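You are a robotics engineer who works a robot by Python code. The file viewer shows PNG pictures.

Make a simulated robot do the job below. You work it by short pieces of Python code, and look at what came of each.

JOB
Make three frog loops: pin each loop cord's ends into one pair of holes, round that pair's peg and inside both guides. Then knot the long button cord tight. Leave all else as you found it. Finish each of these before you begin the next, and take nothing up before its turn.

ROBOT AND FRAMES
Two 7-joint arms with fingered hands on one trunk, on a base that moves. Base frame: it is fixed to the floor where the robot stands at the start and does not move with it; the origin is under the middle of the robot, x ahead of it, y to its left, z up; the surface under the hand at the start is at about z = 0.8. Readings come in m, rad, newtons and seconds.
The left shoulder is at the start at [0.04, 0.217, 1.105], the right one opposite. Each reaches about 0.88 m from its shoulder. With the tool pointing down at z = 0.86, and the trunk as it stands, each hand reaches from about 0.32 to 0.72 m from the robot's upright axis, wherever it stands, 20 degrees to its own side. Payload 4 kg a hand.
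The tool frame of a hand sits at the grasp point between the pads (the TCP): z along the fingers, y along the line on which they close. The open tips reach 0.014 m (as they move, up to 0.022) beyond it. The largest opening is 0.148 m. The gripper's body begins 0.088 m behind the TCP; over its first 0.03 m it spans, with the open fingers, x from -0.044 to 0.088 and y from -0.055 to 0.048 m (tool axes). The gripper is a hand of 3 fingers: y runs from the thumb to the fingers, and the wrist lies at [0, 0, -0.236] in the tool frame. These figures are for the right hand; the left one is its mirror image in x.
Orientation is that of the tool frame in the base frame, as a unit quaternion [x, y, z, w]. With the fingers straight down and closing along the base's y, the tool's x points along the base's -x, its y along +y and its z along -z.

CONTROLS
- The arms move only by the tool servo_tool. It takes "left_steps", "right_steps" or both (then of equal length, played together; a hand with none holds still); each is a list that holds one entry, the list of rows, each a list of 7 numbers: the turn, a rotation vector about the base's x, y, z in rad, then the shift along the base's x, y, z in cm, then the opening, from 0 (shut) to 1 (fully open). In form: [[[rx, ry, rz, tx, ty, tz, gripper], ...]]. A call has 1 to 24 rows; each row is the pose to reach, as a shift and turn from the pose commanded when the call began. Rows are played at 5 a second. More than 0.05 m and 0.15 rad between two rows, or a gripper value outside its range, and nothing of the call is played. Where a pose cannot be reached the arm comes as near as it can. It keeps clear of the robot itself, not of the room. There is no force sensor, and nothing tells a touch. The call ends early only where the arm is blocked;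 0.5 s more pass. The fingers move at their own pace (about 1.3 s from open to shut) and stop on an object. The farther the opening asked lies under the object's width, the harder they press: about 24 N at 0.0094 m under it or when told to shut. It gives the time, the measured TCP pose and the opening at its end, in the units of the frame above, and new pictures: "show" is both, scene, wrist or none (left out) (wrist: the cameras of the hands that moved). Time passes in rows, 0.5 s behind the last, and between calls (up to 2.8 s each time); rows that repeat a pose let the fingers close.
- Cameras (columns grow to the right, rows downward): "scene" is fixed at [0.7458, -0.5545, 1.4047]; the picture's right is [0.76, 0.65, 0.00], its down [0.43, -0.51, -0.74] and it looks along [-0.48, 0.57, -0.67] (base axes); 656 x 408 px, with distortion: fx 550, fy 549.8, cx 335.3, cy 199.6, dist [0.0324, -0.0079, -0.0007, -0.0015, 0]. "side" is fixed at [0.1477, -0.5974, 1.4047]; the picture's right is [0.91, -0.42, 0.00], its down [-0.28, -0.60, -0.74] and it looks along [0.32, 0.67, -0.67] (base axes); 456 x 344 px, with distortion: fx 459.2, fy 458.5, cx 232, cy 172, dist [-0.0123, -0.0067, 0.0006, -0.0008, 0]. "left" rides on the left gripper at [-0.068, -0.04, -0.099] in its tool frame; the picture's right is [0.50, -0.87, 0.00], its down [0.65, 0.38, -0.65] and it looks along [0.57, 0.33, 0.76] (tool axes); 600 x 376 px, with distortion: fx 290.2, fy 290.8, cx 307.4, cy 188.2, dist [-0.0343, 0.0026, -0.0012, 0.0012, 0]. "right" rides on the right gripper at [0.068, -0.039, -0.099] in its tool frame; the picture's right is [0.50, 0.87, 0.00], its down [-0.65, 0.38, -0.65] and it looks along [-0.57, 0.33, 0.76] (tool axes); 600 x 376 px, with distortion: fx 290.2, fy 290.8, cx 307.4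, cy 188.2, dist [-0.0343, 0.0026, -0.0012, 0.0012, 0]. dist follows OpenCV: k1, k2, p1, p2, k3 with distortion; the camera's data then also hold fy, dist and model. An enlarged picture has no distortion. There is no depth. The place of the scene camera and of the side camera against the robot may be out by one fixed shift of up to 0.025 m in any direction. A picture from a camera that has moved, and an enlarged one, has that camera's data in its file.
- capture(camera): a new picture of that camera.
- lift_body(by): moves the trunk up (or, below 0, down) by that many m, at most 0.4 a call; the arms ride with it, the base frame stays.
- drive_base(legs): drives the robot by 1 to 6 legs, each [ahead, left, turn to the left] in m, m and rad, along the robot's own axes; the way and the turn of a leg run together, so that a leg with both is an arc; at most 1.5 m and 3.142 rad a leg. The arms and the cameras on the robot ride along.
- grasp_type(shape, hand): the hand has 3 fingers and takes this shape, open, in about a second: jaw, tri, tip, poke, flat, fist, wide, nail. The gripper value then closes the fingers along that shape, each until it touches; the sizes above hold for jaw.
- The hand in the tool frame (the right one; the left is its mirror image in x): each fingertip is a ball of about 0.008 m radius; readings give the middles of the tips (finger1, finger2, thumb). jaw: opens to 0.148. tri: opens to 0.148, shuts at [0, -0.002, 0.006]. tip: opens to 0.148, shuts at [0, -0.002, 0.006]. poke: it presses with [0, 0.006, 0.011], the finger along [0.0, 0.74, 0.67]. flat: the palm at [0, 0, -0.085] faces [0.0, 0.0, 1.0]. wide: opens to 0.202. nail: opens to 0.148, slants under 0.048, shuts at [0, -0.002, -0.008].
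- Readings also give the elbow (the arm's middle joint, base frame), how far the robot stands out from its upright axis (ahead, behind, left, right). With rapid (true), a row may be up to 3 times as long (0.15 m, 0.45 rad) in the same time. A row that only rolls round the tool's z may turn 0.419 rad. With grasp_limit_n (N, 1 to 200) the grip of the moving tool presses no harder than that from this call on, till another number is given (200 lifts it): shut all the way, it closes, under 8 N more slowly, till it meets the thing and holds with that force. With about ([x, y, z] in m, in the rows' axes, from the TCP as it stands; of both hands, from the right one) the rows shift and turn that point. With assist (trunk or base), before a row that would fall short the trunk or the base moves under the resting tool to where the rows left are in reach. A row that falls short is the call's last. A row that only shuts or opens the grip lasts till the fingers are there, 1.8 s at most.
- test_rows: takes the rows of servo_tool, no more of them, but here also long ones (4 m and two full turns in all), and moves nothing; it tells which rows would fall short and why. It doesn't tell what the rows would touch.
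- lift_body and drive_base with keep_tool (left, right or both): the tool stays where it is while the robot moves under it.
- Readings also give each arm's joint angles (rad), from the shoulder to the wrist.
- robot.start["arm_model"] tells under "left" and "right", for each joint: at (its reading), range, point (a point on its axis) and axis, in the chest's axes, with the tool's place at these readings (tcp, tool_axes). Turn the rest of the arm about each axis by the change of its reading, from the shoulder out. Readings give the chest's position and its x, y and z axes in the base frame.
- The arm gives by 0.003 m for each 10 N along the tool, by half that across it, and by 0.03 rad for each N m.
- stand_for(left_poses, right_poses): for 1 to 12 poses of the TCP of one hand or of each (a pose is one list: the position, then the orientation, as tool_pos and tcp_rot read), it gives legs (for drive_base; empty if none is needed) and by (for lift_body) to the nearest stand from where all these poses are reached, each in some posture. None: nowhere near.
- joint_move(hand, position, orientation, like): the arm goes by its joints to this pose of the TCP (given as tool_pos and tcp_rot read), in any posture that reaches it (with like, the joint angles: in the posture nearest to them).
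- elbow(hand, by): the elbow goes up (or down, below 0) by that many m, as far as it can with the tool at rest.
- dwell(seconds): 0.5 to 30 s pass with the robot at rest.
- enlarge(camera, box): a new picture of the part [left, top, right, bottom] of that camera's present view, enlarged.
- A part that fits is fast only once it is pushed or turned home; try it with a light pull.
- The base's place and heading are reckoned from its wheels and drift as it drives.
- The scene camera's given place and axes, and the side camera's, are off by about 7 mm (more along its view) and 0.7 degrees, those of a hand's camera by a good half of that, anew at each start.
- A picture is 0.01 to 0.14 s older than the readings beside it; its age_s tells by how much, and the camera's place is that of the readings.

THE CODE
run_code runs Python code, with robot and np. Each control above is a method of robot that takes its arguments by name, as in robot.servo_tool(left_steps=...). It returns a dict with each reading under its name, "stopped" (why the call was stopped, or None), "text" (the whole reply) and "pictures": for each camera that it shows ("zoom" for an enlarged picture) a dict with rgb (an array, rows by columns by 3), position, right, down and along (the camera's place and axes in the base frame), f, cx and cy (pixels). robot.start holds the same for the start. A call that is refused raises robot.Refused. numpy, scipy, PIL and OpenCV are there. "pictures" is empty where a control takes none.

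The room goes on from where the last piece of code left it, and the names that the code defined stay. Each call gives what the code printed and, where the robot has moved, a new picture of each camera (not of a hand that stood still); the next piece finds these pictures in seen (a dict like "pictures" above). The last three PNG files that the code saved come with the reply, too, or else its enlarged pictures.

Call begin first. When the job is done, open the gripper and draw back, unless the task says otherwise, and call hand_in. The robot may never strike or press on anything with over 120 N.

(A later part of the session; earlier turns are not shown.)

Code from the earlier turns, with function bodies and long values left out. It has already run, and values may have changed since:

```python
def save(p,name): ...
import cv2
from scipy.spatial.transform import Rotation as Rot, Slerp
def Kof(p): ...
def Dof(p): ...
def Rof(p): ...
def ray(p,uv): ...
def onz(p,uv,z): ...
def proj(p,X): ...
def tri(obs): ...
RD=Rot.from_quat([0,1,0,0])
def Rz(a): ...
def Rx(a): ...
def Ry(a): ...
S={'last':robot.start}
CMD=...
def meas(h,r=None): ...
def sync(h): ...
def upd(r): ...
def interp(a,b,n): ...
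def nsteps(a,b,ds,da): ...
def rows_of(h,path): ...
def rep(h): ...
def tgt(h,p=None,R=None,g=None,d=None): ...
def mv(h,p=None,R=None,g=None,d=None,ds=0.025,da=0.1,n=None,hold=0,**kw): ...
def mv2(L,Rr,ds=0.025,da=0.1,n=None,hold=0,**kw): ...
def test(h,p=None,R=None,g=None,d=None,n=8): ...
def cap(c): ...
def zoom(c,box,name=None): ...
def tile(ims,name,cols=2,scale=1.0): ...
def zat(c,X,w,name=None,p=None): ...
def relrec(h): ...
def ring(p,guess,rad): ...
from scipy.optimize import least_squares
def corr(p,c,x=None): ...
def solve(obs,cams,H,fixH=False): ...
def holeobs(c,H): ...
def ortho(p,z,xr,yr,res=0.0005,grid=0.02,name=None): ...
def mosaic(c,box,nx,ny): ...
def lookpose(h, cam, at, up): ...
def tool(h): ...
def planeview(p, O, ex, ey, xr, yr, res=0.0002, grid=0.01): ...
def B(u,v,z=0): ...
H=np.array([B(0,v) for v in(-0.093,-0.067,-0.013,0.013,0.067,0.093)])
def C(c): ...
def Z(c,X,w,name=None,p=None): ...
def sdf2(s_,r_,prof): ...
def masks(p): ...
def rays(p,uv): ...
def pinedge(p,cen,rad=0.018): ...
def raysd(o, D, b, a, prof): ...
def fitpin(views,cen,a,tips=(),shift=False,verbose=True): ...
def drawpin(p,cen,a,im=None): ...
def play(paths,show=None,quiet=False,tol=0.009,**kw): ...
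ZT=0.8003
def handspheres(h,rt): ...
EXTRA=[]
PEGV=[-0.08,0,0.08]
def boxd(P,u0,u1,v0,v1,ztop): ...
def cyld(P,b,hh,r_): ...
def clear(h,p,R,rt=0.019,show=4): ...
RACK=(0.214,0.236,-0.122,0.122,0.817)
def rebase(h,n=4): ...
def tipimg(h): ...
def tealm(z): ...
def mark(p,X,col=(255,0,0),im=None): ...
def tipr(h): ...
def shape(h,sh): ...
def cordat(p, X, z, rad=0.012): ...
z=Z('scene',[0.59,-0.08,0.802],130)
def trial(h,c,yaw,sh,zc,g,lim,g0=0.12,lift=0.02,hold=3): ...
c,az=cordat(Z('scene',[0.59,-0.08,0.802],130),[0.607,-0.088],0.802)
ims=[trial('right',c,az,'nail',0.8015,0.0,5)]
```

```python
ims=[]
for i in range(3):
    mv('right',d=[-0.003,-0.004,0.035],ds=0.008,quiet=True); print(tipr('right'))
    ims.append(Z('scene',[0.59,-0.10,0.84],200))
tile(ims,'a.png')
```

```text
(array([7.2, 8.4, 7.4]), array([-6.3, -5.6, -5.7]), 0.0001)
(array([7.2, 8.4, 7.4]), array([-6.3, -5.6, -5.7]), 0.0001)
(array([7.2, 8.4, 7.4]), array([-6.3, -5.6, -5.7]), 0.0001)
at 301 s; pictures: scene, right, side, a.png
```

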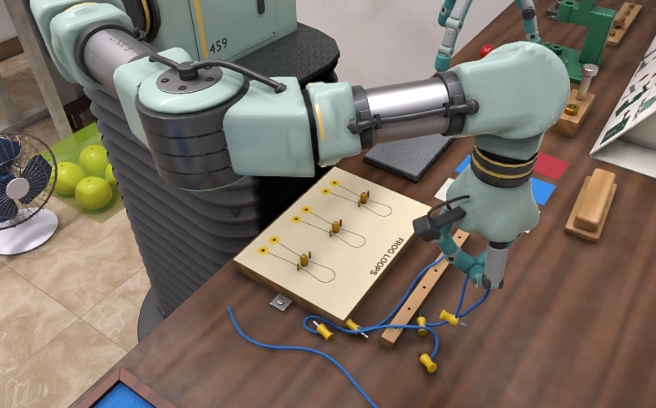

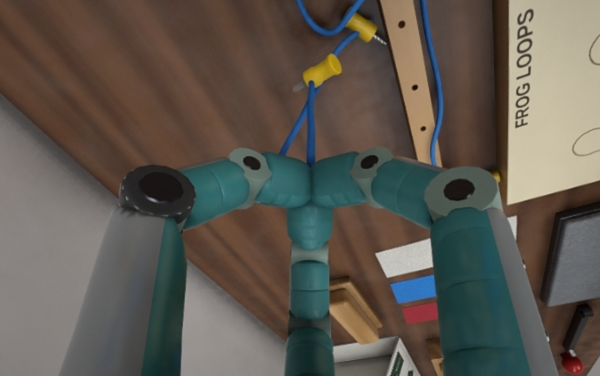

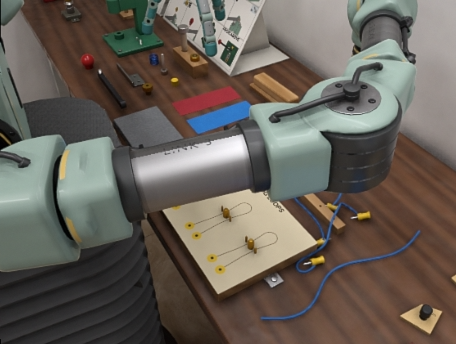

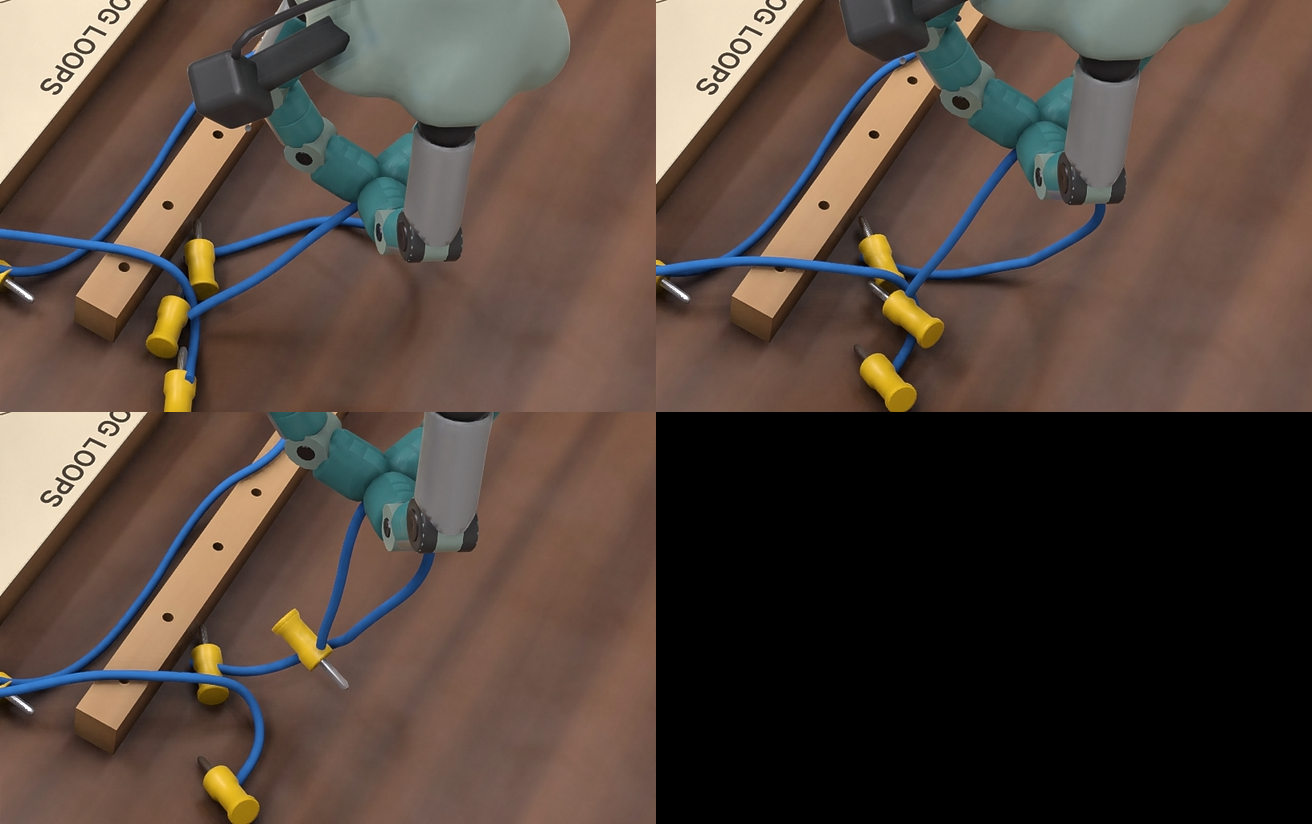

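```python
def yblobs(p,minA=40):
    yel,blue,teal=masks(p); n,lab,st,ce=cv2.connectedComponentsWithStats(cv2.morphologyEx(yel.astype(np.uint8),cv2.MORPH_OPEN,np.ones((2,2))))
    return [(np.round(ce[k],1),st[k,4]) for k in range(1,n) if st[k,4]>minA]
s1=C('scene'); r1=C('right'); print(yblobs(s1),yblobs(r1))
X,e=tri([(s1,(449,318)),(r1,(322,70))]); print(X,e,meas('right')[0])
vs=[Z('scene',X,110),Z('right',X,140),Z('left',X,100)]
pin=fitpin(vs[:2],X,[-0.7,-0.3,0.3])
tile([drawpin(v,*pin) for v in vs]+[Z('scene',[0.45,-0.24,0.8],220)],'a.png')
```

```text
[(array([ 94.2, 156.8]), np.int32(453)), (array([ 86. , 187.6]), np.int32(1986)), (array([335. , 183.5]), np.int32(42)), (array([326.1, 191.8]), np.int32(44)), (array([363.6, 199.8]), np.int32(74)), (array([306.7, 210.4]), np.int32(50)), (array([296.8, 219.8]), np.int32(50)), (array([336.5, 228. ]), np.int32(76)), (array([274.7, 240.6]), np.int32(61)), (array([263.5, 251.1]), np.int32(59)), (array([304.9, 261. ]), np.int32(72)), (array([449.1, 318.3]), np.int32(169)), (array([350.7, 324.1]), np.int32(117)), (array([421.2, 321.4]), np.int32(58)), (array([325.8, 332.7]), np.int32(182)), (array([422.9, 333.3]), np.int32(52)), (array([429. , 363.9]), np.int32(216))] [(array([363.5,  27.8]), np.int32(471)), (array([323.4,  70.7]), np.int32(703)), (array([501.1, 176.2]), np.int32(119))]
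[ 0.5879 -0.1185  0.8379] [0.0007130566705075189, 0.0007130566705076506] [ 0.6009 -0.103   0.9252]
pin centre [ 0.5883 -0.118   0.8387] axis(up) [-0.8812 -0.3579  0.3088] az -158 el 18.0 mad 0.16 [121, 106]
at 301 s; pictures: a.png
```

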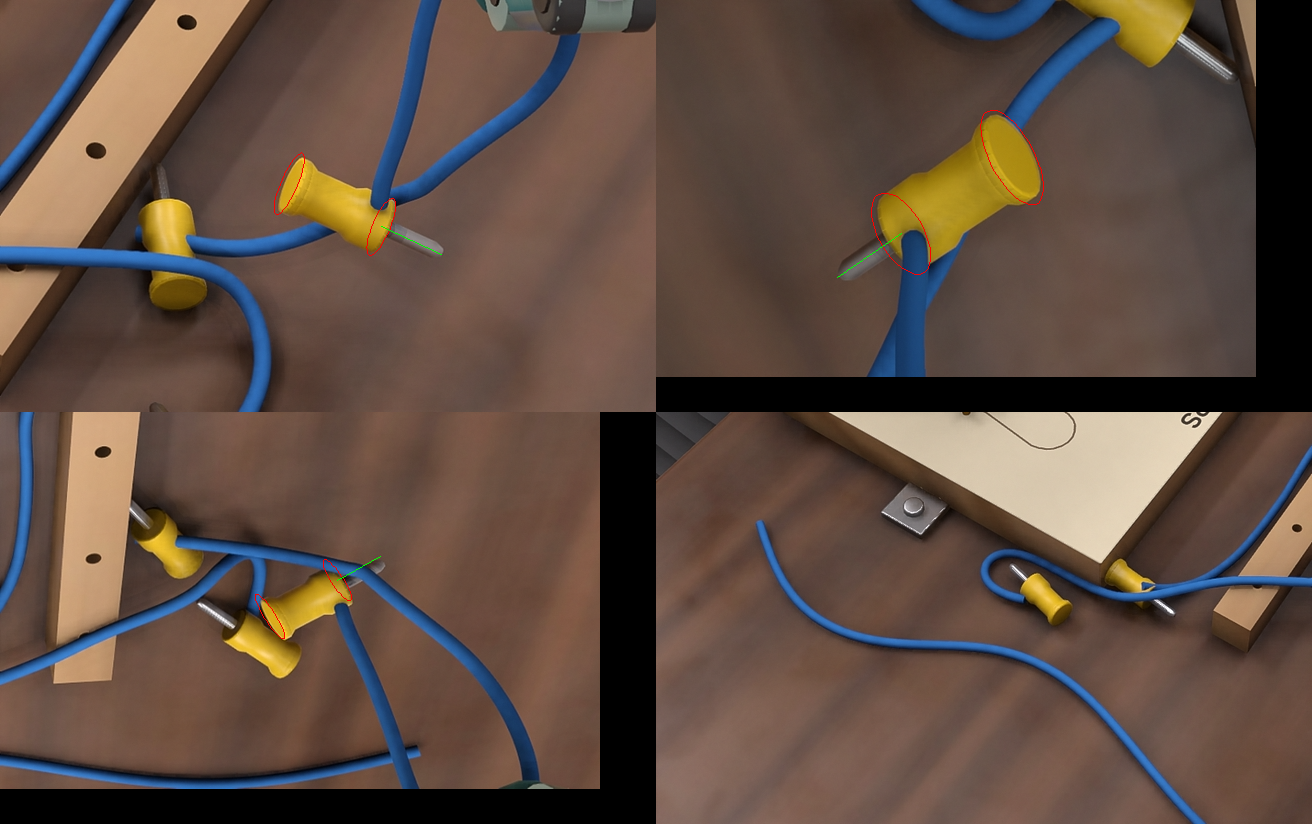

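```python
def axpose(a,gap=90):
    # tool z = -a ; the tool direction at angle 'gap' (deg from tool x) points up
    z=-np.array(a,float)/np.linalg.norm(a); up=np.array([0,0,1.])-z*z[2]; up/=np.linalg.norm(up)
    R=Rot.from_matrix(np.array([np.cross(up,z),up,z]).T)
    return R*Rz(90-gap)
def adir(az,el): return np.array([np.cos(np.radians(el))*np.cos(np.radians(az)),np.cos(np.radians(el))*np.sin(np.radians(az)),np.sin(np.radians(el))])
AM=robot.start['arm_model']
def chest():
    r=S['last']; return np.array(r['chest position']),np.array(r['chest axes']).T
def fk(h,q,full=False):
    m=AM[h]; T=np.eye(3); t=np.zeros(3); axs=[];pts=[]
    for i in range(7):
        a=np.array(m['axis'][i]);a=a/np.linalg.norm(a); p=np.array(m['point'][i]); axs.append(T@a); pts.append(T@p+t)
        Ri=Rot.from_rotvec(a*(q[i]-m['at'][i])).as_matrix(); t=t+T@(p-Ri@p); T=T@Ri
    cp,cR=chest(); P=cp+cR@(T@np.array(m['tcp'])+t); Rm=cR@T@np.array(m['tool_axes']).T
    if full: return P,Rm,np.array(axs)@cR.T,np.array(pts)@cR.T+cp
    return P,Rm
def ik(h,p,R,q0,it=60):
    lo,hi=np.array(AM[h]['range']).T; q=np.clip(np.array(q0,float),lo+0.02,hi-0.02)
    for k in range(it):
        P,Rm,ax,pt=fk(h,q,True); e=np.r_[p-P,0.2*Rot.from_matrix(R.as_matrix()@Rm.T).as_rotvec()]
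        if np.linalg.norm(e)<3e-4: break
        J=np.r_[np.cross(ax,P-pt).T,0.2*ax.T]
        for rep_ in range(2):
            dq=J.T@np.linalg.solve(J@J.T+1e-4*np.eye(6),e); bad=((q+dq<lo+0.02)|(q+dq>hi-0.02))
            if not bad.any() or rep_: break
            J=J*(~bad)
        q=np.clip(q+dq*min(1,0.3/np.abs(dq).max()),lo+0.02,hi-0.02)
    return q,np.linalg.norm(e)
def Q(h): return np.array(S['last'][h+'_joint angles'])
print(fk('left',Q('left'))[0],meas('left')[0])
for az in(90,115,135,160):
    for gap in(90,-30):
        R=axpose(adir(az,20),gap); t=test('left',[0.48,-0.04,0.93],R,n=20); q,e=ik('left',np.array([0.48,-0.04,0.93]),R,Q('left'))
        print(az,gap,t.split('\n')[0][:170],np.round(q,2),round(e,4))
for k in(0,3,5):
    for yaw in(-120,-84,-54,0,36,66,156):
        print(k,yaw,test('left',H[k]+[0,0,0.02],Rz(yaw)*RD,n=20).split('\n')[0][:220])
```

```text
[0.4148 0.1734 1.0537] [0.4181 0.1723 1.0519]
90 90 every row is in reach [ 1.01  0.6  -1.07  1.8  -1.49  0.92  2.12] 0.0
90 -30 every row is in reach [ 1.07  0.62 -1.16  1.8  -1.41  0.85  0.02] 0.0
115 90 every row is in reach [ 0.73  0.52 -0.82  2.16 -2.47  1.04  2.94] 0.0
115 -30 every row is in reach [ 1.07  0.68 -1.28  2.16 -2.54  0.67  1.34] 0.0002
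135 90 left hand would fall short: row 19, 20 (row 19: joint 5, 7 at its end (1 is at the shoulder); short by 0.014 m and 0.105 rad; another posture of the arm reaches the last  [ 0.58  0.47 -0.65  2.15 -2.5   1.06  2.9 ] 0.0592
135 -30 left hand would fall short: row 16, 17, 18, 19, 20 (row 16: joint 5 at its end (1 is at the shoulder); short by 0.005 m and 0.017 rad; another posture of the arm reaches  [ 0.78  0.72 -0.93  2.1  -2.21  0.74  0.98] 0.084
160 90 left hand would fall short: row 15, 16, 17, 18, 19, 20 (row 15: joint 5, 7 at its end (1 is at the shoulder); short by 0.014 m and 0.122 rad; another posture of the arm r [ 0.05 -0.04 -0.35  1.98 -2.54  0.54  2.38] 0.1292
160 -30 left hand would fall short: row 15, 16, 17, 18, 19, 20 (row 15: joint 5 at its end (1 is at the shoulder); short by 0.009 m and 0.052 rad; another posture of the arm reac [ 1.9   0.37 -1.89  1.95 -2.2   1.    1.97] 0.1421
0 -120 left hand would fall short: row 17, 18, 19, 20 (row 17: joint 5, 7 at its end (1 is at the shoulder); short by 0.019 m and 0.087 rad; another posture of the arm reaches the last pose; with assist the robot looks for a pl
0 -84 left hand would fall short: row 14, 15, 16, 17, 18, 19, 20 (row 14: joint 5, 7 at its end (1 is at the shoulder); short by 0.015 m and 0.105 rad; another posture of the arm reaches the last pose; with assist the robot lo
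0 -54 every row is in reach
0 0 every row is in reach
0 36 every row is in reach
0 66 every row is in reach
0 156 every row is in reach
3 -120 left hand would fall short: row 17, 18, 19, 20 (row 17: joint 5, 7 at its end (1 is at the shoulder); short by 0.013 m and 0.07 rad; another posture of the arm reaches the last pose; with assist the robot looks for a pla
3 -84 left hand would fall short: row 14, 15, 16, 17, 18, 19, 20 (row 14: joint 5, 6, 7 at its end (1 is at the shoulder); short by 0.008 m and 0.07 rad; another posture of the arm reaches the last pose; with assist the robot 
3 -54 every row is in reach
3 0 every row is in reach
3 36 every row is in reach
3 66 every row is in reach
3 156 every row is in reach
5 -120 left hand would fall short: row 17, 18, 19, 20 (row 17: joint 5, 7 at its end (1 is at the shoulder); short by 0.005 m and 0.035 rad; another posture of the arm reaches the last pose; with assist the robot looks for a pl
5 -84 left hand would fall short: row 15, 16, 17, 18, 19, 20 (row 15: joint 5, 6, 7 at its end (1 is at the shoulder); short by 0.017 m and 0.157 rad; another posture of the arm reaches the last pose; with assist the robot loo
5 -54 every row is in reach
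5 0 every row is in reach
5 36 every row is in reach
5 66 every row is in reach
5 156 every row is in reach
at 301 s; pictures: scene, side
```

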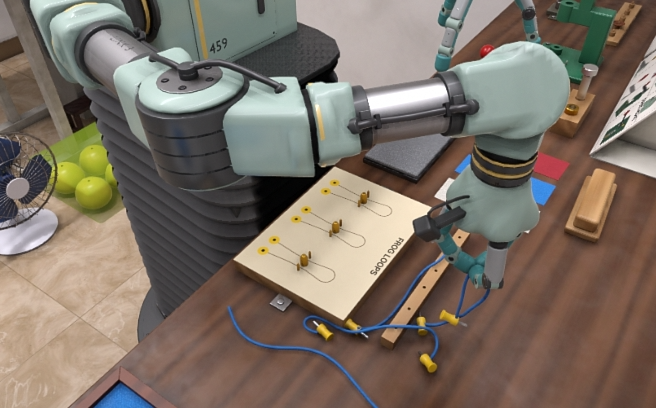

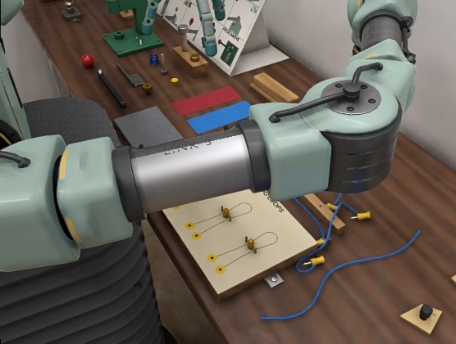

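```python
print(test('right',[0.55,-0.07,1.02],Rz(-50)*RD,n=16))
mv('right',[0.58,-0.11,0.98],ds=0.008,quiet=True)
mv('right',[0.58,-0.10,1.02],ds=0.008,quiet=True)
a1=Z('scene',[0.58,-0.1,0.92],260)
mv('right',[0.55,-0.07,1.02],Rz(-20)*RD,ds=0.008,da=0.06,hold=5)
a2=Z('scene',[0.55,-0.07,0.92],260)
tile([a1,a2],'a.png')
```

```text
every row is in reach
right fingertips at the last pose, as now bent (base frame): [[0.549, -0.063, 1.025], [0.557, -0.073, 1.025], [0.544, -0.075, 1.025]]
right pos [ 0.55   -0.0709  1.018 ] err mm [ 0.  -0.9 -2. ] rot err deg [-0.4 -0.1 -0.3] w 0.0001 t 311.2
at 311 s; pictures: scene, right, side, a.png
```

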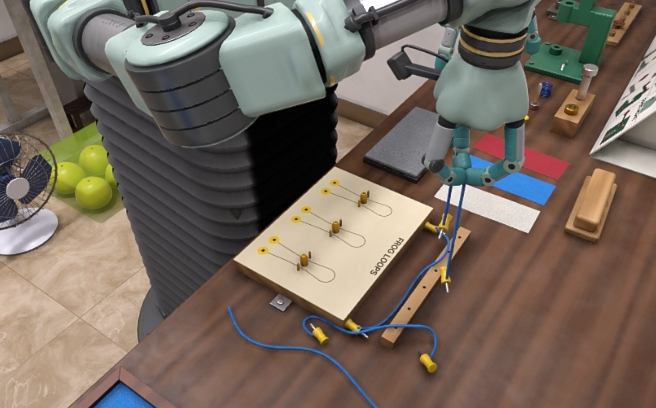

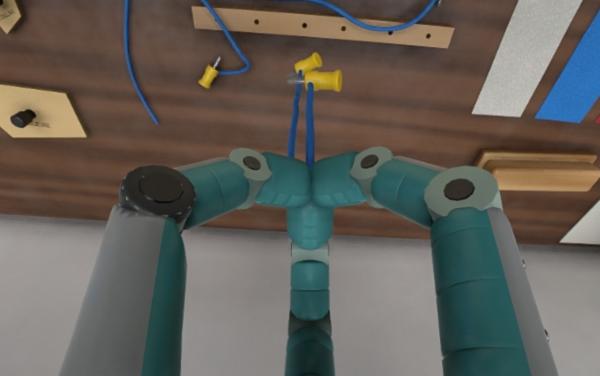

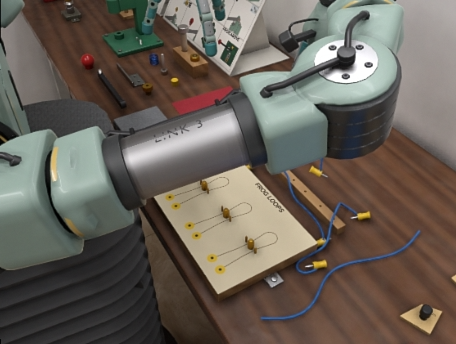

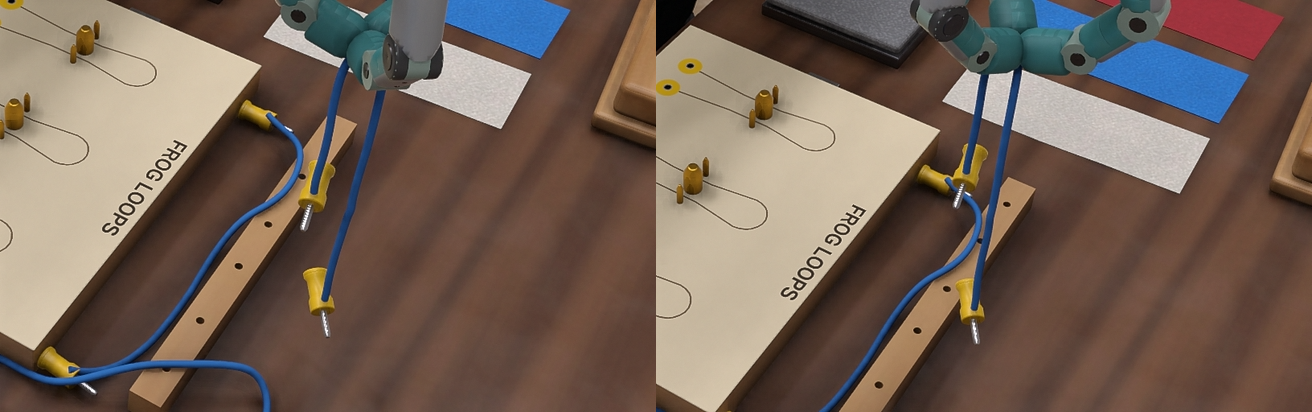

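```python
def dwell(t): return upd(robot.dwell(seconds=t))
s1=C('scene'); r1=C('right')
X1,e=tri([(s1,(443,222)),(r1,(324,80))]); X2,e2=tri([(s1,(446,272)),(r1,(309,62))]); print(X1,e,X2,e2)
p1=(X1,adir(100,18)); p2=(X2,adir(130,18))
for i in range(5):
    vs=[Z('scene',(X1+X2)/2,170),Z('right',X1,130)]
    print(S['last']['time']); p1=fitpin(vs,*p1); p2=fitpin(vs,*p2)
    if i<4: dwell(1.5)
tile([drawpin(v,*p1,drawpin(v,*p2)) for v in vs],'a.png')
```

```text
[ 0.5333 -0.064   0.9333] [0.0009676147203449315, 0.0009676147203448753] [ 0.5503 -0.0698  0.8547] [0.001800319025294083, 0.0018003190252940118]
311.2
pin centre [ 0.5346 -0.0635  0.933 ] axis(up) [-0.2565  0.9207  0.2942] az 106 el 17.1 mad 0.16 [147, 102]
pin centre [ 0.5519 -0.071   0.851 ] axis(up) [-0.6471  0.7065  0.2868] az 132 el 16.7 mad 0.19 [154, 91]
312.8
pin centre [ 0.5343 -0.0634  0.9328] axis(up) [-0.2519  0.9134  0.3197] az 105 el 18.6 mad 0.17 [151, 92]
pin centre [ 0.5502 -0.0704  0.8508] axis(up) [-0.6431  0.7284  0.2363] az 131 el 13.7 mad 0.19 [151, 94]
314.5
pin centre [ 0.5344 -0.0634  0.9329] axis(up) [-0.255   0.9161  0.3095] az 106 el 18.0 mad 0.15 [149, 93]
pin centre [ 0.5498 -0.0702  0.8508] axis(up) [-0.6393  0.733   0.2324] az 131 el 13.4 mad 0.17 [153, 95]
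316.9
pin centre [ 0.5345 -0.0633  0.9328] axis(up) [-0.2588  0.916   0.3065] az 106 el 17.9 mad 0.18 [150, 93]
pin centre [ 0.5498 -0.0701  0.8508] axis(up) [-0.6418  0.725   0.2498] az 132 el 14.5 mad 0.18 [155, 95]
318.7
pin centre [ 0.5346 -0.0633  0.9328] axis(up) [-0.2548  0.9179  0.3041] az 106 el 17.7 mad 0.17 [149, 92]
pin centre [ 0.5498 -0.0701  0.8508] axis(up) [-0.6451  0.7201  0.2554] az 132 el 14.8 mad 0.19 [156, 94]
at 320 s; pictures: scene, side, a.png
```

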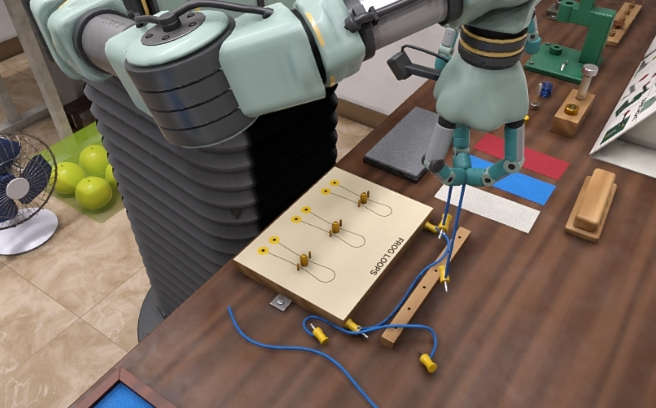

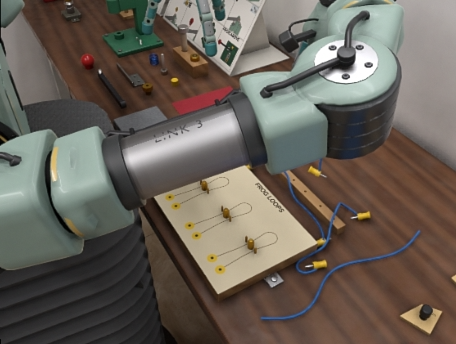

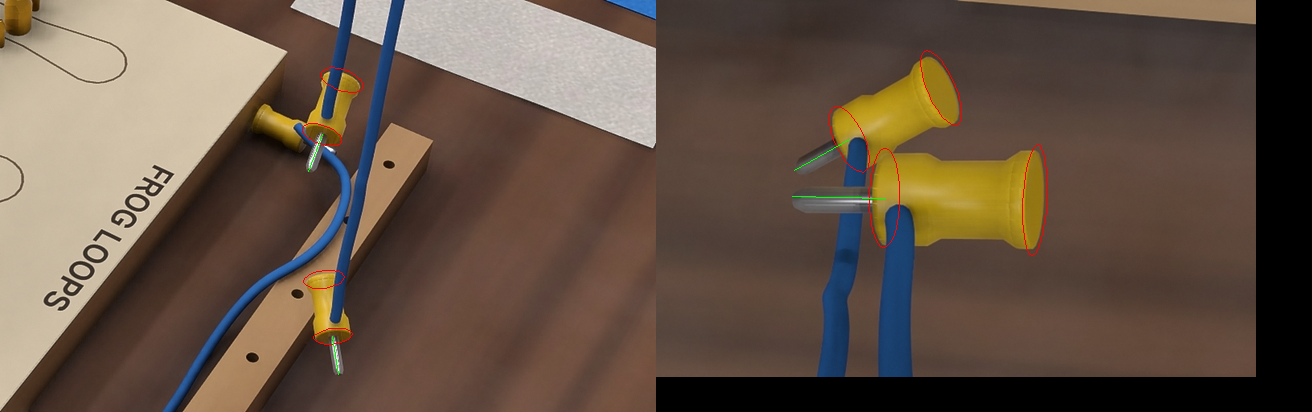

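```python
def handspheres(h,rt,sh='jaw'):
    out=[]; m=1 if h=='right' else -1
    for nm,ang in(('f1',30),('f2',150),('th',-90)):
        e=np.array([m*np.cos(np.radians(ang)),np.sin(np.radians(ang)),0])
        if sh=='nail':
            kn=0.044+rt*0.7; j=(rt+0.020,-0.0145)
            pts=[((rt,-0.0075),0.010,'tip'),((rt+0.006,-0.0095),0.0103,'d'),((rt+0.011,-0.011),0.0105,'d'),(j,0.011,'j')]
        else:
            kn=rt+0.0305+(0.0185-rt)*0.23; j=(rt+0.0093,-0.0135)
            pts=[((rt,0.0055),0.010,'tip'),((rt+0.0035,0.0),0.0103,'d'),((rt+0.0065,-0.004),0.0105,'d'),(j,0.011,'j')]
        for t in(0.33,0.66,1): pts.append(((j[0]+(kn-j[0])*t,j[1]-0.028*t),0.011 if t<1 else 0.013,'m'))
        for t in(0.33,0.66,1): pts.append(((kn+(0.042-kn)*t,-0.0415-0.047*t),0.0115,'p'))
        for (r_,z_),rad,k in pts: out.append((e*r_+[0,0,z_],rad,nm+k))
    out+=[(np.array([0,0,-0.13]),0.056,'palm'),(np.array([0,0,-0.19]),0.045,'wrist'),(np.array([0,0,-0.245]),0.062,'wrist2'),(np.array([m*0.074,-0.043,-0.108]),0.022,'cam')]
    return out
def clear(h,p,R,rt=0.019,sh=None,show=4):
    res={}
    for c_,rad,nm in handspheres(h,rt,sh or S['last'][h+'_shape']):
        P=p+R.apply(c_); ds={'table':P[2]-ZT,'board':boxd(P,-0.025,0.165,-0.13,0.13,0.821),'brk':min(boxd(P,0.058,0.082,-0.152,0.152,0.806),1)}
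        if RACK: ds['rack']=boxd(P,*RACK)
        for k,v in enumerate(PEGV):
            ds['peg%d'%k]=min(cyld(P,B(0.065,v),0.022,0.006),cyld(P,B(0.065,v+0.0135),0.016,0.002),cyld(P,B(0.065,v-0.0135),0.016,0.002))
        for n_,b,hh,r_ in EXTRA: ds[n_]=cyld(P,b,hh,r_)
        for k,d in ds.items():
            if k not in res or d-rad<res[k][0]: res[k]=(d-rad,nm)
    o=sorted(res.items(),key=lambda kv:kv[1][0])[:show]
    return [(k,round(float(v[0])*1000,1),v[1]) for k,v in o]
def gap2(pl,Rl,pr,Rr,rl=0.02,rr=0.008,shl=None,shr=None):
    A=handspheres('left',rl,shl or S['last']['left_shape']); Bq=handspheres('right',rr,shr or S['last']['right_shape'])
    PA=pl+Rl.apply([a[0] for a in A]); PB=pr+Rr.apply([b[0] for b in Bq])
    D=np.linalg.norm(PA[:,None]-PB[None],axis=-1)-np.array([a[1] for a in A])[:,None]-np.array([b[1] for b in Bq])[None]
    i,j=np.unravel_index(D.argmin(),D.shape); return round(float(D[i,j])*1000,1),A[i][2],Bq[j][2]
cen,a=p1; a=adir(np.degrees(np.arctan2(a[1],a[0])),19); Rg=axpose(a,-30); Pg=cen+a*0.0085
print(gap2(Pg,Rg,*meas('right'),rl=0.022),clear('left',Pg,Rg))
print(test('left',Pg+a*0.10,Rg,n=20))
mv('left',g=0.18,quiet=True)
mv('left',Pg+a*0.10,Rg)
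rebase('left')
mv('left',Pg+a*0.035,hold=2)
vs=[Z('scene',cen,130),Z('right',cen,160),Z('left',cen,160)]
for v in vs: fitpin([v],*p1)
tile([drawpin(v,*p1) for v in vs],'a.png')
```

```text
(52.1, 'thm', 'f1d') [('rack', 72.4, 'f1m'), ('board', 86.1, 'f1m'), ('table', 89.1, 'f1m'), ('peg2', 143.0, 'palm')]
every row is in reach
left fingertips at the last pose, as now bent (base frame): [[0.5, 0.056, 0.89], [0.443, -0.002, 1.007], [0.579, 0.037, 1.007]]
left pos [0.5063 0.0367 0.9701] err mm [-0.8  1.2  1.9] rot err deg [ 0.1 -0.   0.1] w 0.0282 t 327.1
rebase left [-1.3969  1.153   0.7922] [0.9997 0.9959 1.4558]
left pos [ 0.5232 -0.0246  0.9477] err mm [-0.4 -0.9  0.7] rot err deg [ 0.1 -0.1  0.1] w 0.0282 t 332.0
pin centre [ 0.5342 -0.0618  0.9309] axis(up) [-0.2612  0.9182  0.2979] az 106 el 17.3 mad 0.2 [103]
pin centre [ 0.5147 -0.0704  0.9828] axis(up) [0.2489 0.9386 0.2389] az 75 el 13.8 mad 1.19 [103]
pin centre [ 0.5336 -0.0685  0.9313] axis(up) [-0.3168  0.9014  0.2951] az 109 el 17.2 mad 0.1 [96]
at 332 s; pictures: scene, left, side, a.png
```

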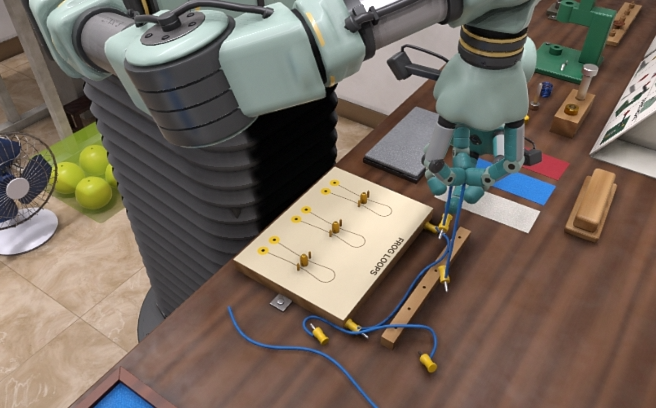

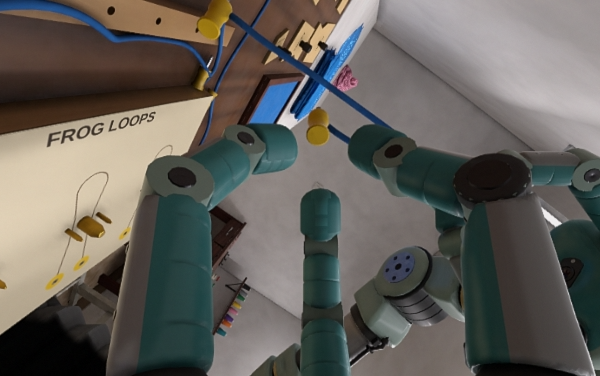

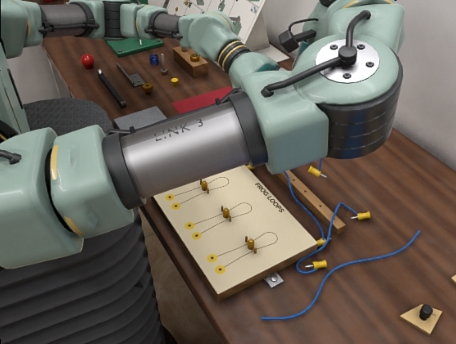

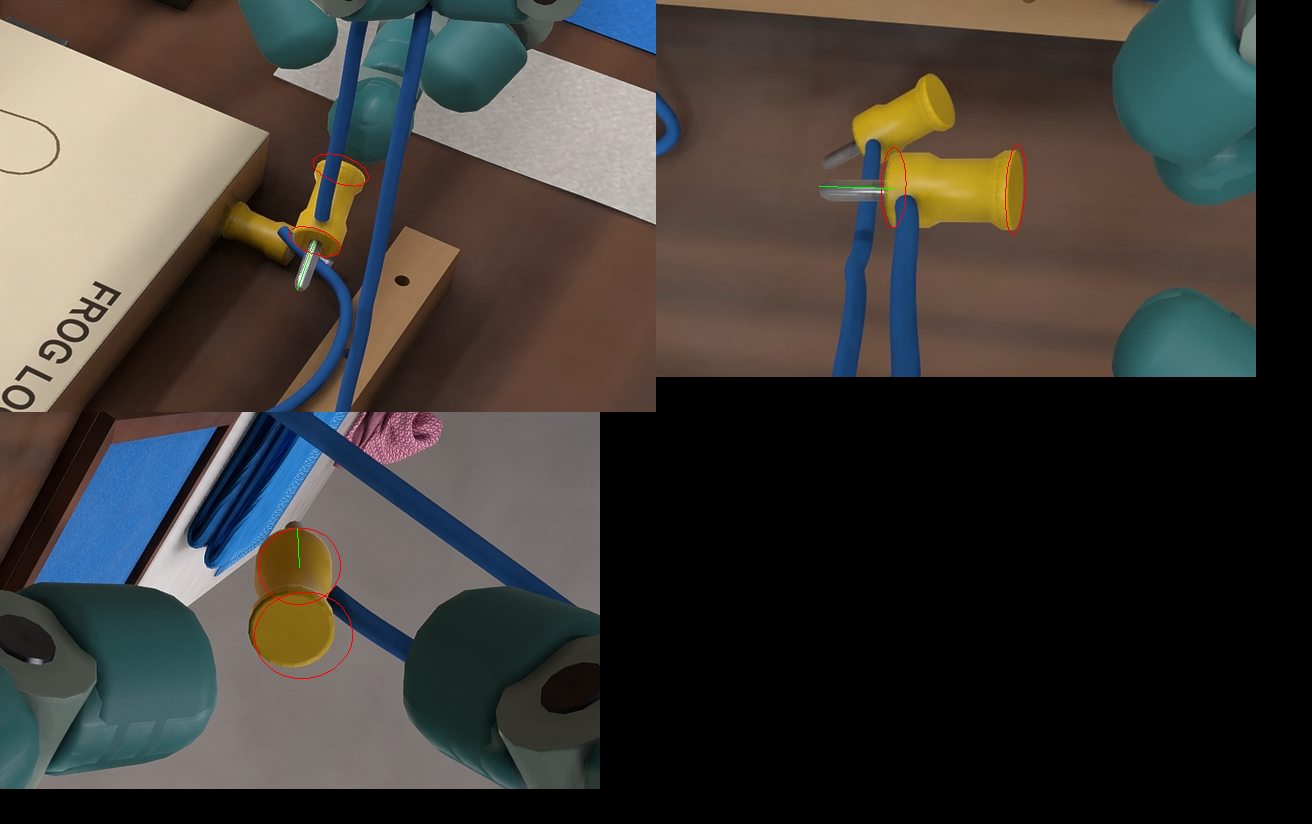

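```python
mv('left',Pg+a*0.012,g=0.14,ds=0.008,quiet=True)
mv('left',Pg,ds=0.004,hold=2)
v0=[Z('right',cen,160),Z('left',cen,160)]
mv('left',g=0.0,hold=4,grasp_limit_n=10); print(tipr('left'))
vs=[Z('right',cen,160),Z('left',cen,160),Z('scene',cen,110)]
tile(v0+vs,'a.png')
```

```text
left pos [ 0.5332 -0.0569  0.9364] err mm [ 0.8 -1.3  0.8] rot err deg [ 0.1 -0.1  0.1] w 0.02 t 334.6
left pos [ 0.5331 -0.0569  0.9364] err mm [ 0.7 -1.3  0.8] rot err deg [ 0.1 -0.1  0.1] w 0.004 t 336.7
(array([7.6, 8.7, 8.6]), array([5.2, 5.6, 4.9]), 0.004)
at 337 s; pictures: scene, left, side, a.png
```

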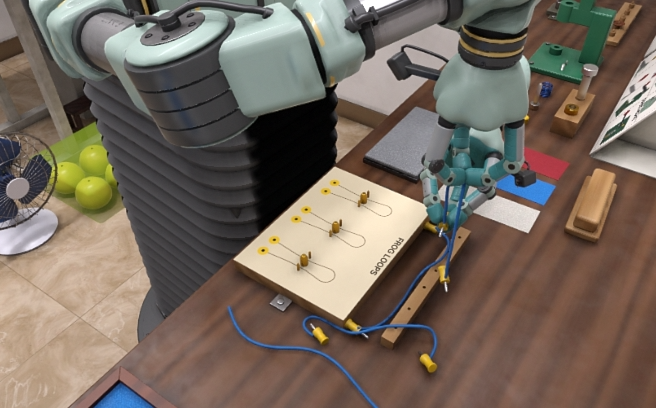

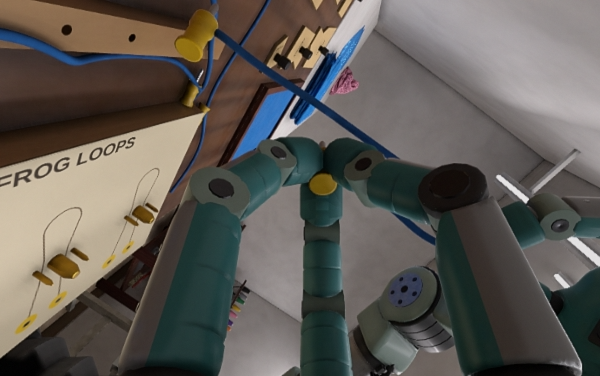

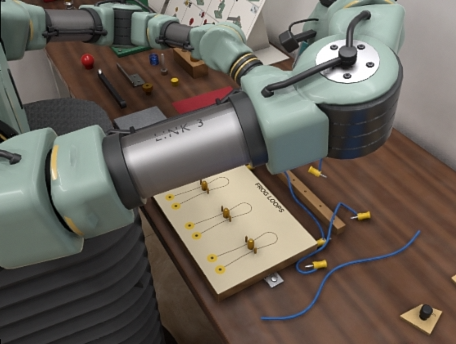

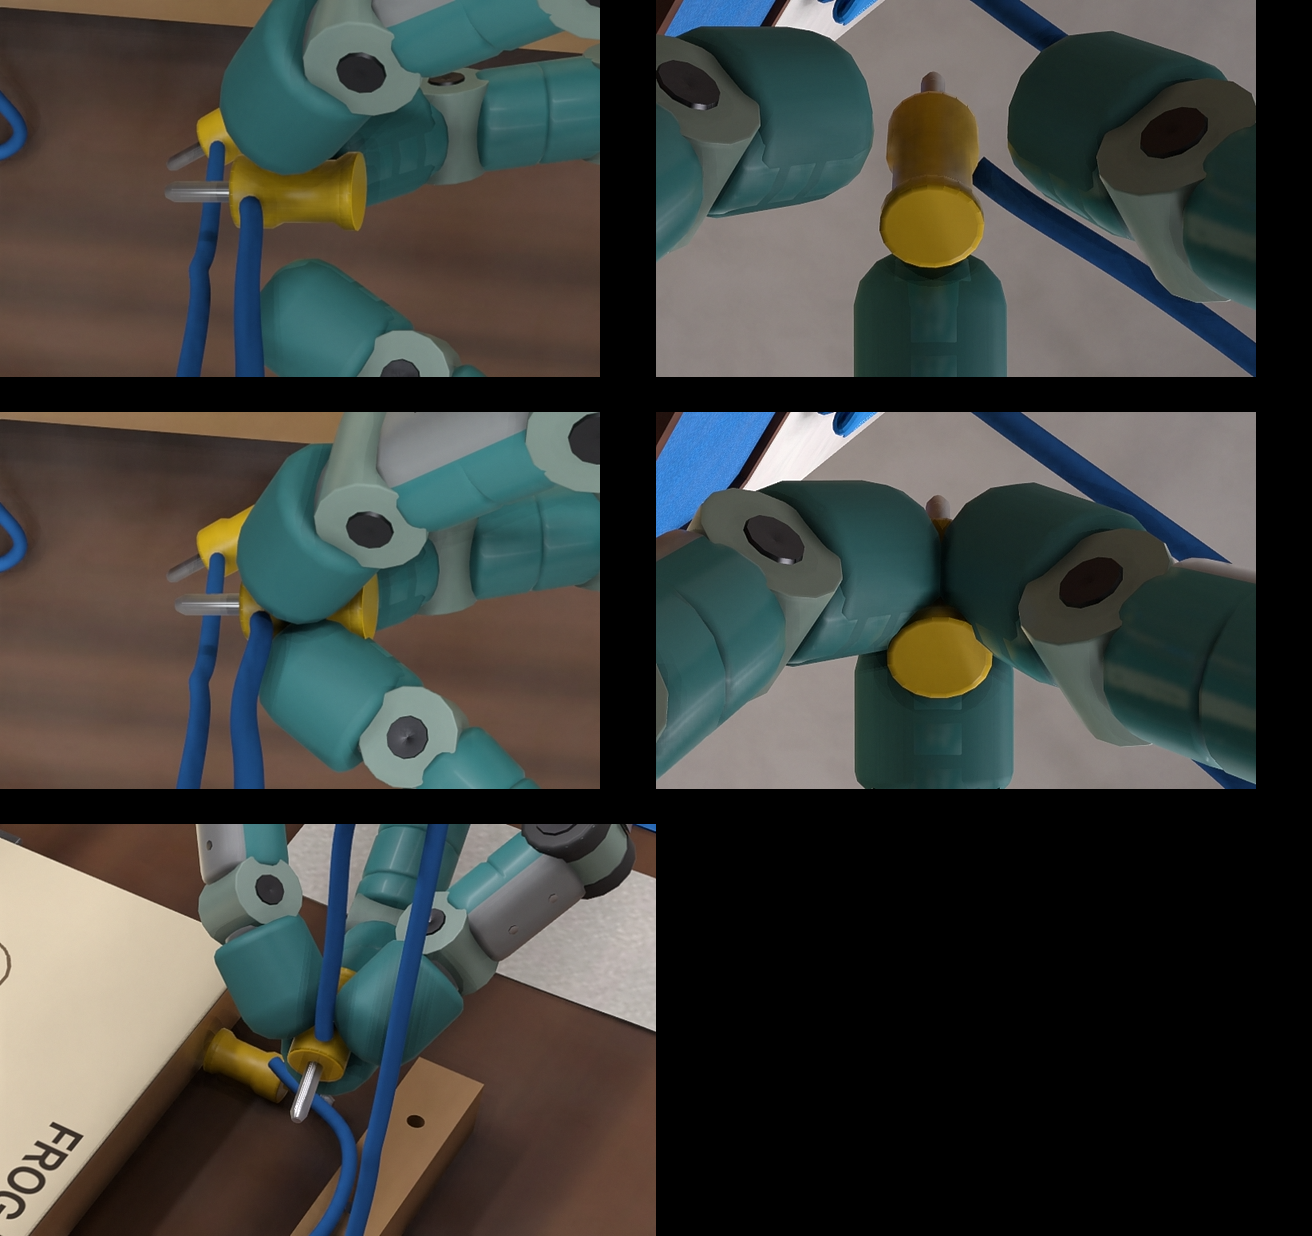

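```python
def tpose(h):
    # best guess of the tool pose: command, reading and camera combined
    a=meas(h); b=tool(h); p=(a[0]+b[0]+2*CMD[h][0])/4
    R=Rot.concatenate([a[1],b[1]]).mean(); return p,R
def gridim(p,cen,half=60,sc=4):
    im=p['rgb']; u=np.round(proj(p,cen)).astype(int); x0=int(np.clip(u[0]-half,0,im.shape[1]-2*half)); y0=int(np.clip(u[1]-half,0,im.shape[0]-2*half))
    o=cv2.resize(im[y0:y0+2*half,x0:x0+2*half],None,fx=sc,fy=sc,interpolation=cv2.INTER_CUBIC)
    p['crop']=(x0,y0,sc); return o
def uncrop(p,uv):
    x0,y0,sc=p['crop']; return np.array([x0+(uv[0]+.5)/sc-.5,y0+(uv[1]+.5)/sc-.5])
def drawneedle(p,tip,a,im):
    x0,y0,sc=p['crop']; f=lambda X:((np.atleast_2d(proj(p,X))+.5-[x0,y0])*sc-.5).round().astype(np.int32)
    e1=np.cross(a,[0.3,0.2,1]);e1/=np.linalg.norm(e1);e2=np.cross(a,e1); th=np.linspace(0,2*np.pi,40); cir=np.outer(np.cos(th),e1)+np.outer(np.sin(th),e2)
    im=im.copy()
    for s_,r_ in[(0,0.001),(0.002,0.0018),(0.014,0.0018),(0.014,0.006),(0.0355,0.0058)]:
        cv2.polylines(im,[f(tip+a*s_+r_*cir)],False,(255,0,0),1)
    return im
t,R=tpose('left'); tip=t+R.apply([0,0,0.0335]); a=-R.apply([0,0,1])
NV=[Z('right',tip+a*0.01,100),Z('scene',tip+a*0.01,110),Z('left',tip+a*0.015,100)]
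tile([drawneedle(v,tip,a,gridim(v,tip+a*d_,h_,s_)) for v,d_,h_,s_ in zip(NV,(0.01,0.008,0.02),(120,60,160),(2,4,1.5))],'a.png',cols=3)
```

```text
at 337 s; pictures: a.png
```

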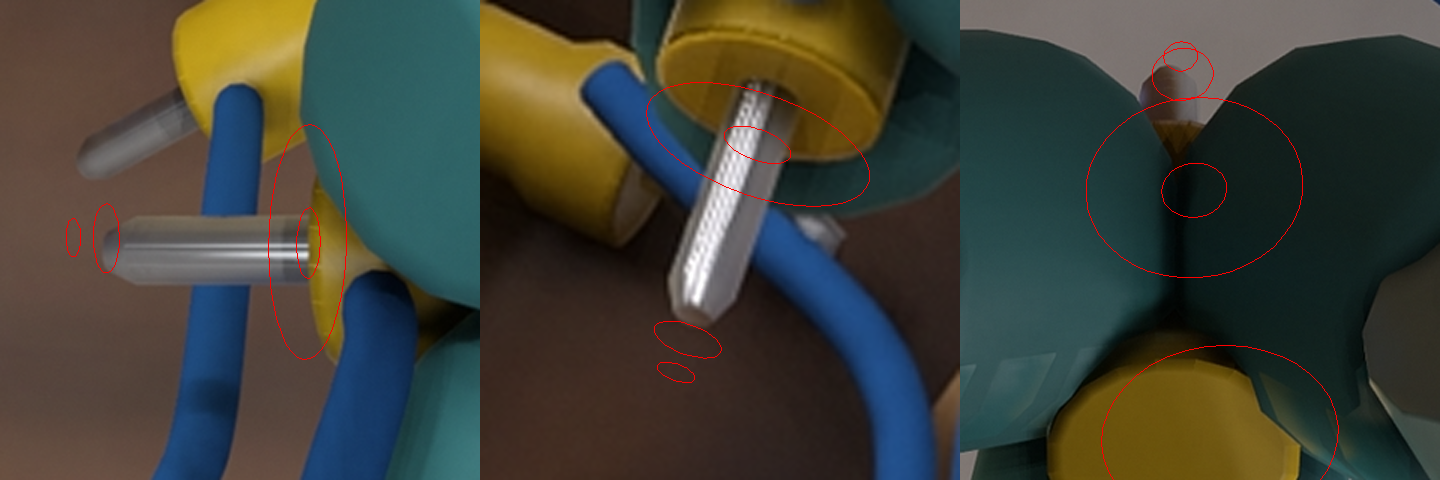

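```python
def fitneedle(h,picks,tip,a):
    # picks: (view, uv, s) with s the distance from the tip along the pin
    def f(x):
        aa=Rot.from_rotvec(x[3:]).apply(a); r=[]
        for p,uv,s_ in picks:
            X=tip+x[:3]+aa*s_; r.append((proj(p,X)-uv)*((X-p['position'])@p['along'])/p['f']*1000)
        return np.r_[np.concatenate(r),x[3:]@a*10]
    s_=least_squares(f,np.zeros(6),x_scale=[.001]*3+[.1]*3)
    T=tip+s_.x[:3]; A=Rot.from_rotvec(s_.x[3:]).apply(a); t,R=tpose(h)
    print('tip in tool',R.inv().apply(T-t)*1000,'axis',R.inv().apply(-A),'res',np.round(s_.fun,1)); return R.inv().apply(T-t),R.inv().apply(-A)
PIN={}
PIN['left']=fitneedle('left',[(NV[0],uncrop(NV[0],(110,250)),0),(NV[0],uncrop(NV[0],(348,251)),0.014),(NV[1],uncrop(NV[1],(215,312)),0),(NV[1],uncrop(NV[1],(293,93)),0.014),(NV[2],uncrop(NV[2],(208,81)),0),(NV[2],uncrop(NV[2],(213,452)),0.0355)],tip,a)
for k in(0,3,5):
    for yaw in(-24,96,126,216):
        q,e=ik('right',H[k]+[0,0,0.017],Rz(yaw)*RD,[1.5,0.7,-1.1,2.2,-2.3,2.4,2.0-np.radians(yaw)]); print(k,yaw,np.round(q,2),round(e,4))
print(test('right',H[4]+[0,0,0.017],Rz(96)*RD,n=20))
print(test('right',H[0]+[0,0,0.017],Rz(96)*RD,n=20))
```

```text
tip in tool [ 0.2879 -0.2175 30.7028] axis [ 0.07   -0.0396  0.9968] res [ 0.4 -0.5  0.7 -0.6 -0.1  0.6  0.   0.7  1.2  0.1  0.3  0.1 -0. ]
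0 -24 [ 1.11  0.68 -1.14  2.2  -2.58  2.49  2.48] 0.0507
0 96 [ 1.11  0.68 -1.14  2.2  -2.58  2.49  0.38] 0.0508
0 126 [ 1.11  0.68 -1.14  2.2  -2.58  2.49 -0.14] 0.0508
0 216 [ 1.11  0.68 -1.14  2.2  -2.58  2.49 -1.71] 0.0507
3 -24 [ 1.14  0.38 -1.25  2.4  -2.78  2.56  2.88] 0.0002
3 96 [ 1.2   0.4  -1.32  2.4  -2.66  2.42  0.91] 0.0
3 126 [ 1.2   0.4  -1.32  2.4  -2.66  2.42  0.38] 0.0
3 216 [ 1.2   0.4  -1.32  2.4  -2.66  2.42 -1.19] 0.0
5 -24 [ 1.16  0.14 -1.32  2.26 -2.84  2.59  2.96] 0.0
5 96 [ 1.22  0.15 -1.37  2.26 -2.7   2.43  1.  ] 0.0
5 126 [ 1.22  0.15 -1.37  2.26 -2.7   2.43  0.47] 0.0
5 216 [ 1.22  0.15 -1.37  2.26 -2.7   2.43 -1.1 ] 0.0
every row is in reach
right fingertips at the last pose, as now bent (base frame): [[0.293, -0.025, 0.843], [0.291, -0.012, 0.843], [0.303, -0.017, 0.843]]
every row is in reach
right fingertips at the last pose, as now bent (base frame): [[0.308, -0.184, 0.843], [0.307, -0.171, 0.843], [0.318, -0.176, 0.843]]
at 337 s; pictures: scene, side
```

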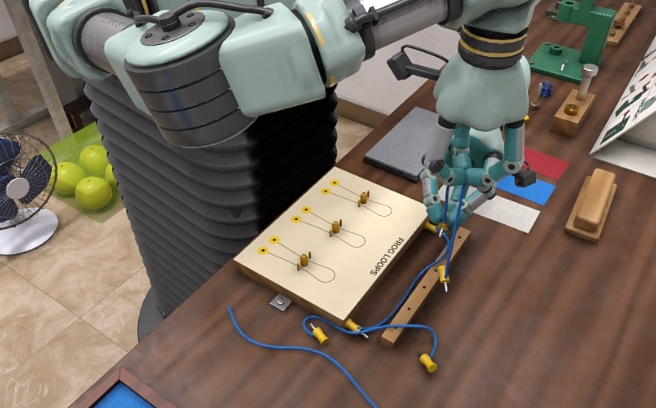

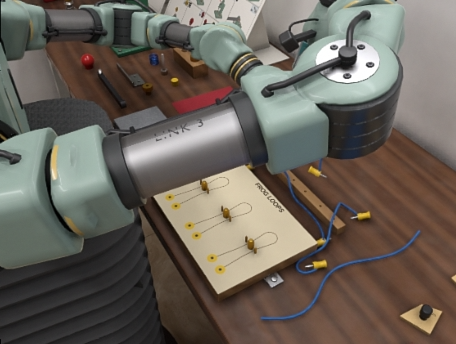

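```python
d=np.array([-0.095,0.04,0.0])
print(test('left',d=d+[0,0,-0.022]),test('right',d=d+[0,0,-0.022]))
print(clear('left',CMD['left'][0]+d+[0,0,-0.024],CMD['left'][1],0.012))
mv2(tgt('left',d=d),tgt('right',d=d),ds=0.008,hold=3)
mv2(tgt('left',d=[0,0,-0.024]),tgt('right',d=[0,0,-0.024]),ds=0.005,hold=1)
Z('scene',[0.45,-0.03,0.88],220,'a.png');
```

```text
every row is in reach
left fingertips at the last pose, as now bent (base frame): [[0.438, -0.019, 0.905], [0.431, -0.025, 0.917], [0.447, -0.02, 0.917]] every row is in reach
right fingertips at the last pose, as now bent (base frame): [[0.449, -0.024, 1.003], [0.461, -0.029, 1.003], [0.452, -0.037, 1.003]]
[('board', 49.6, 'f1m'), ('peg2', 64.2, 'f1m'), ('table', 70.3, 'f1m'), ('brk', 78.8, 'f1m')]
left pos [ 0.437  -0.0153  0.9365] err mm [-0.4  0.3  0.9] rot err deg [ 0.1 -0.1  0.1] w 0.0041 t 340.2
right pos [ 0.4549 -0.0307  1.0195] err mm [-0.1 -0.7 -0.5] rot err deg [-0.4 -0.1 -0.3] w 0.0001 t 340.2
left pos [ 0.4382 -0.0167  0.9124] err mm [ 0.8 -1.1  0.8] rot err deg [ 0.  -0.   0.1] w 0.0041 t 342.0
right pos [ 0.4552 -0.0297  0.995 ] err mm [ 0.2  0.3 -1. ] rot err deg [-0.4 -0.1 -0.3] w 0.0001 t 342.0
at 342 s; pictures: scene, right, left, side, a.png
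```

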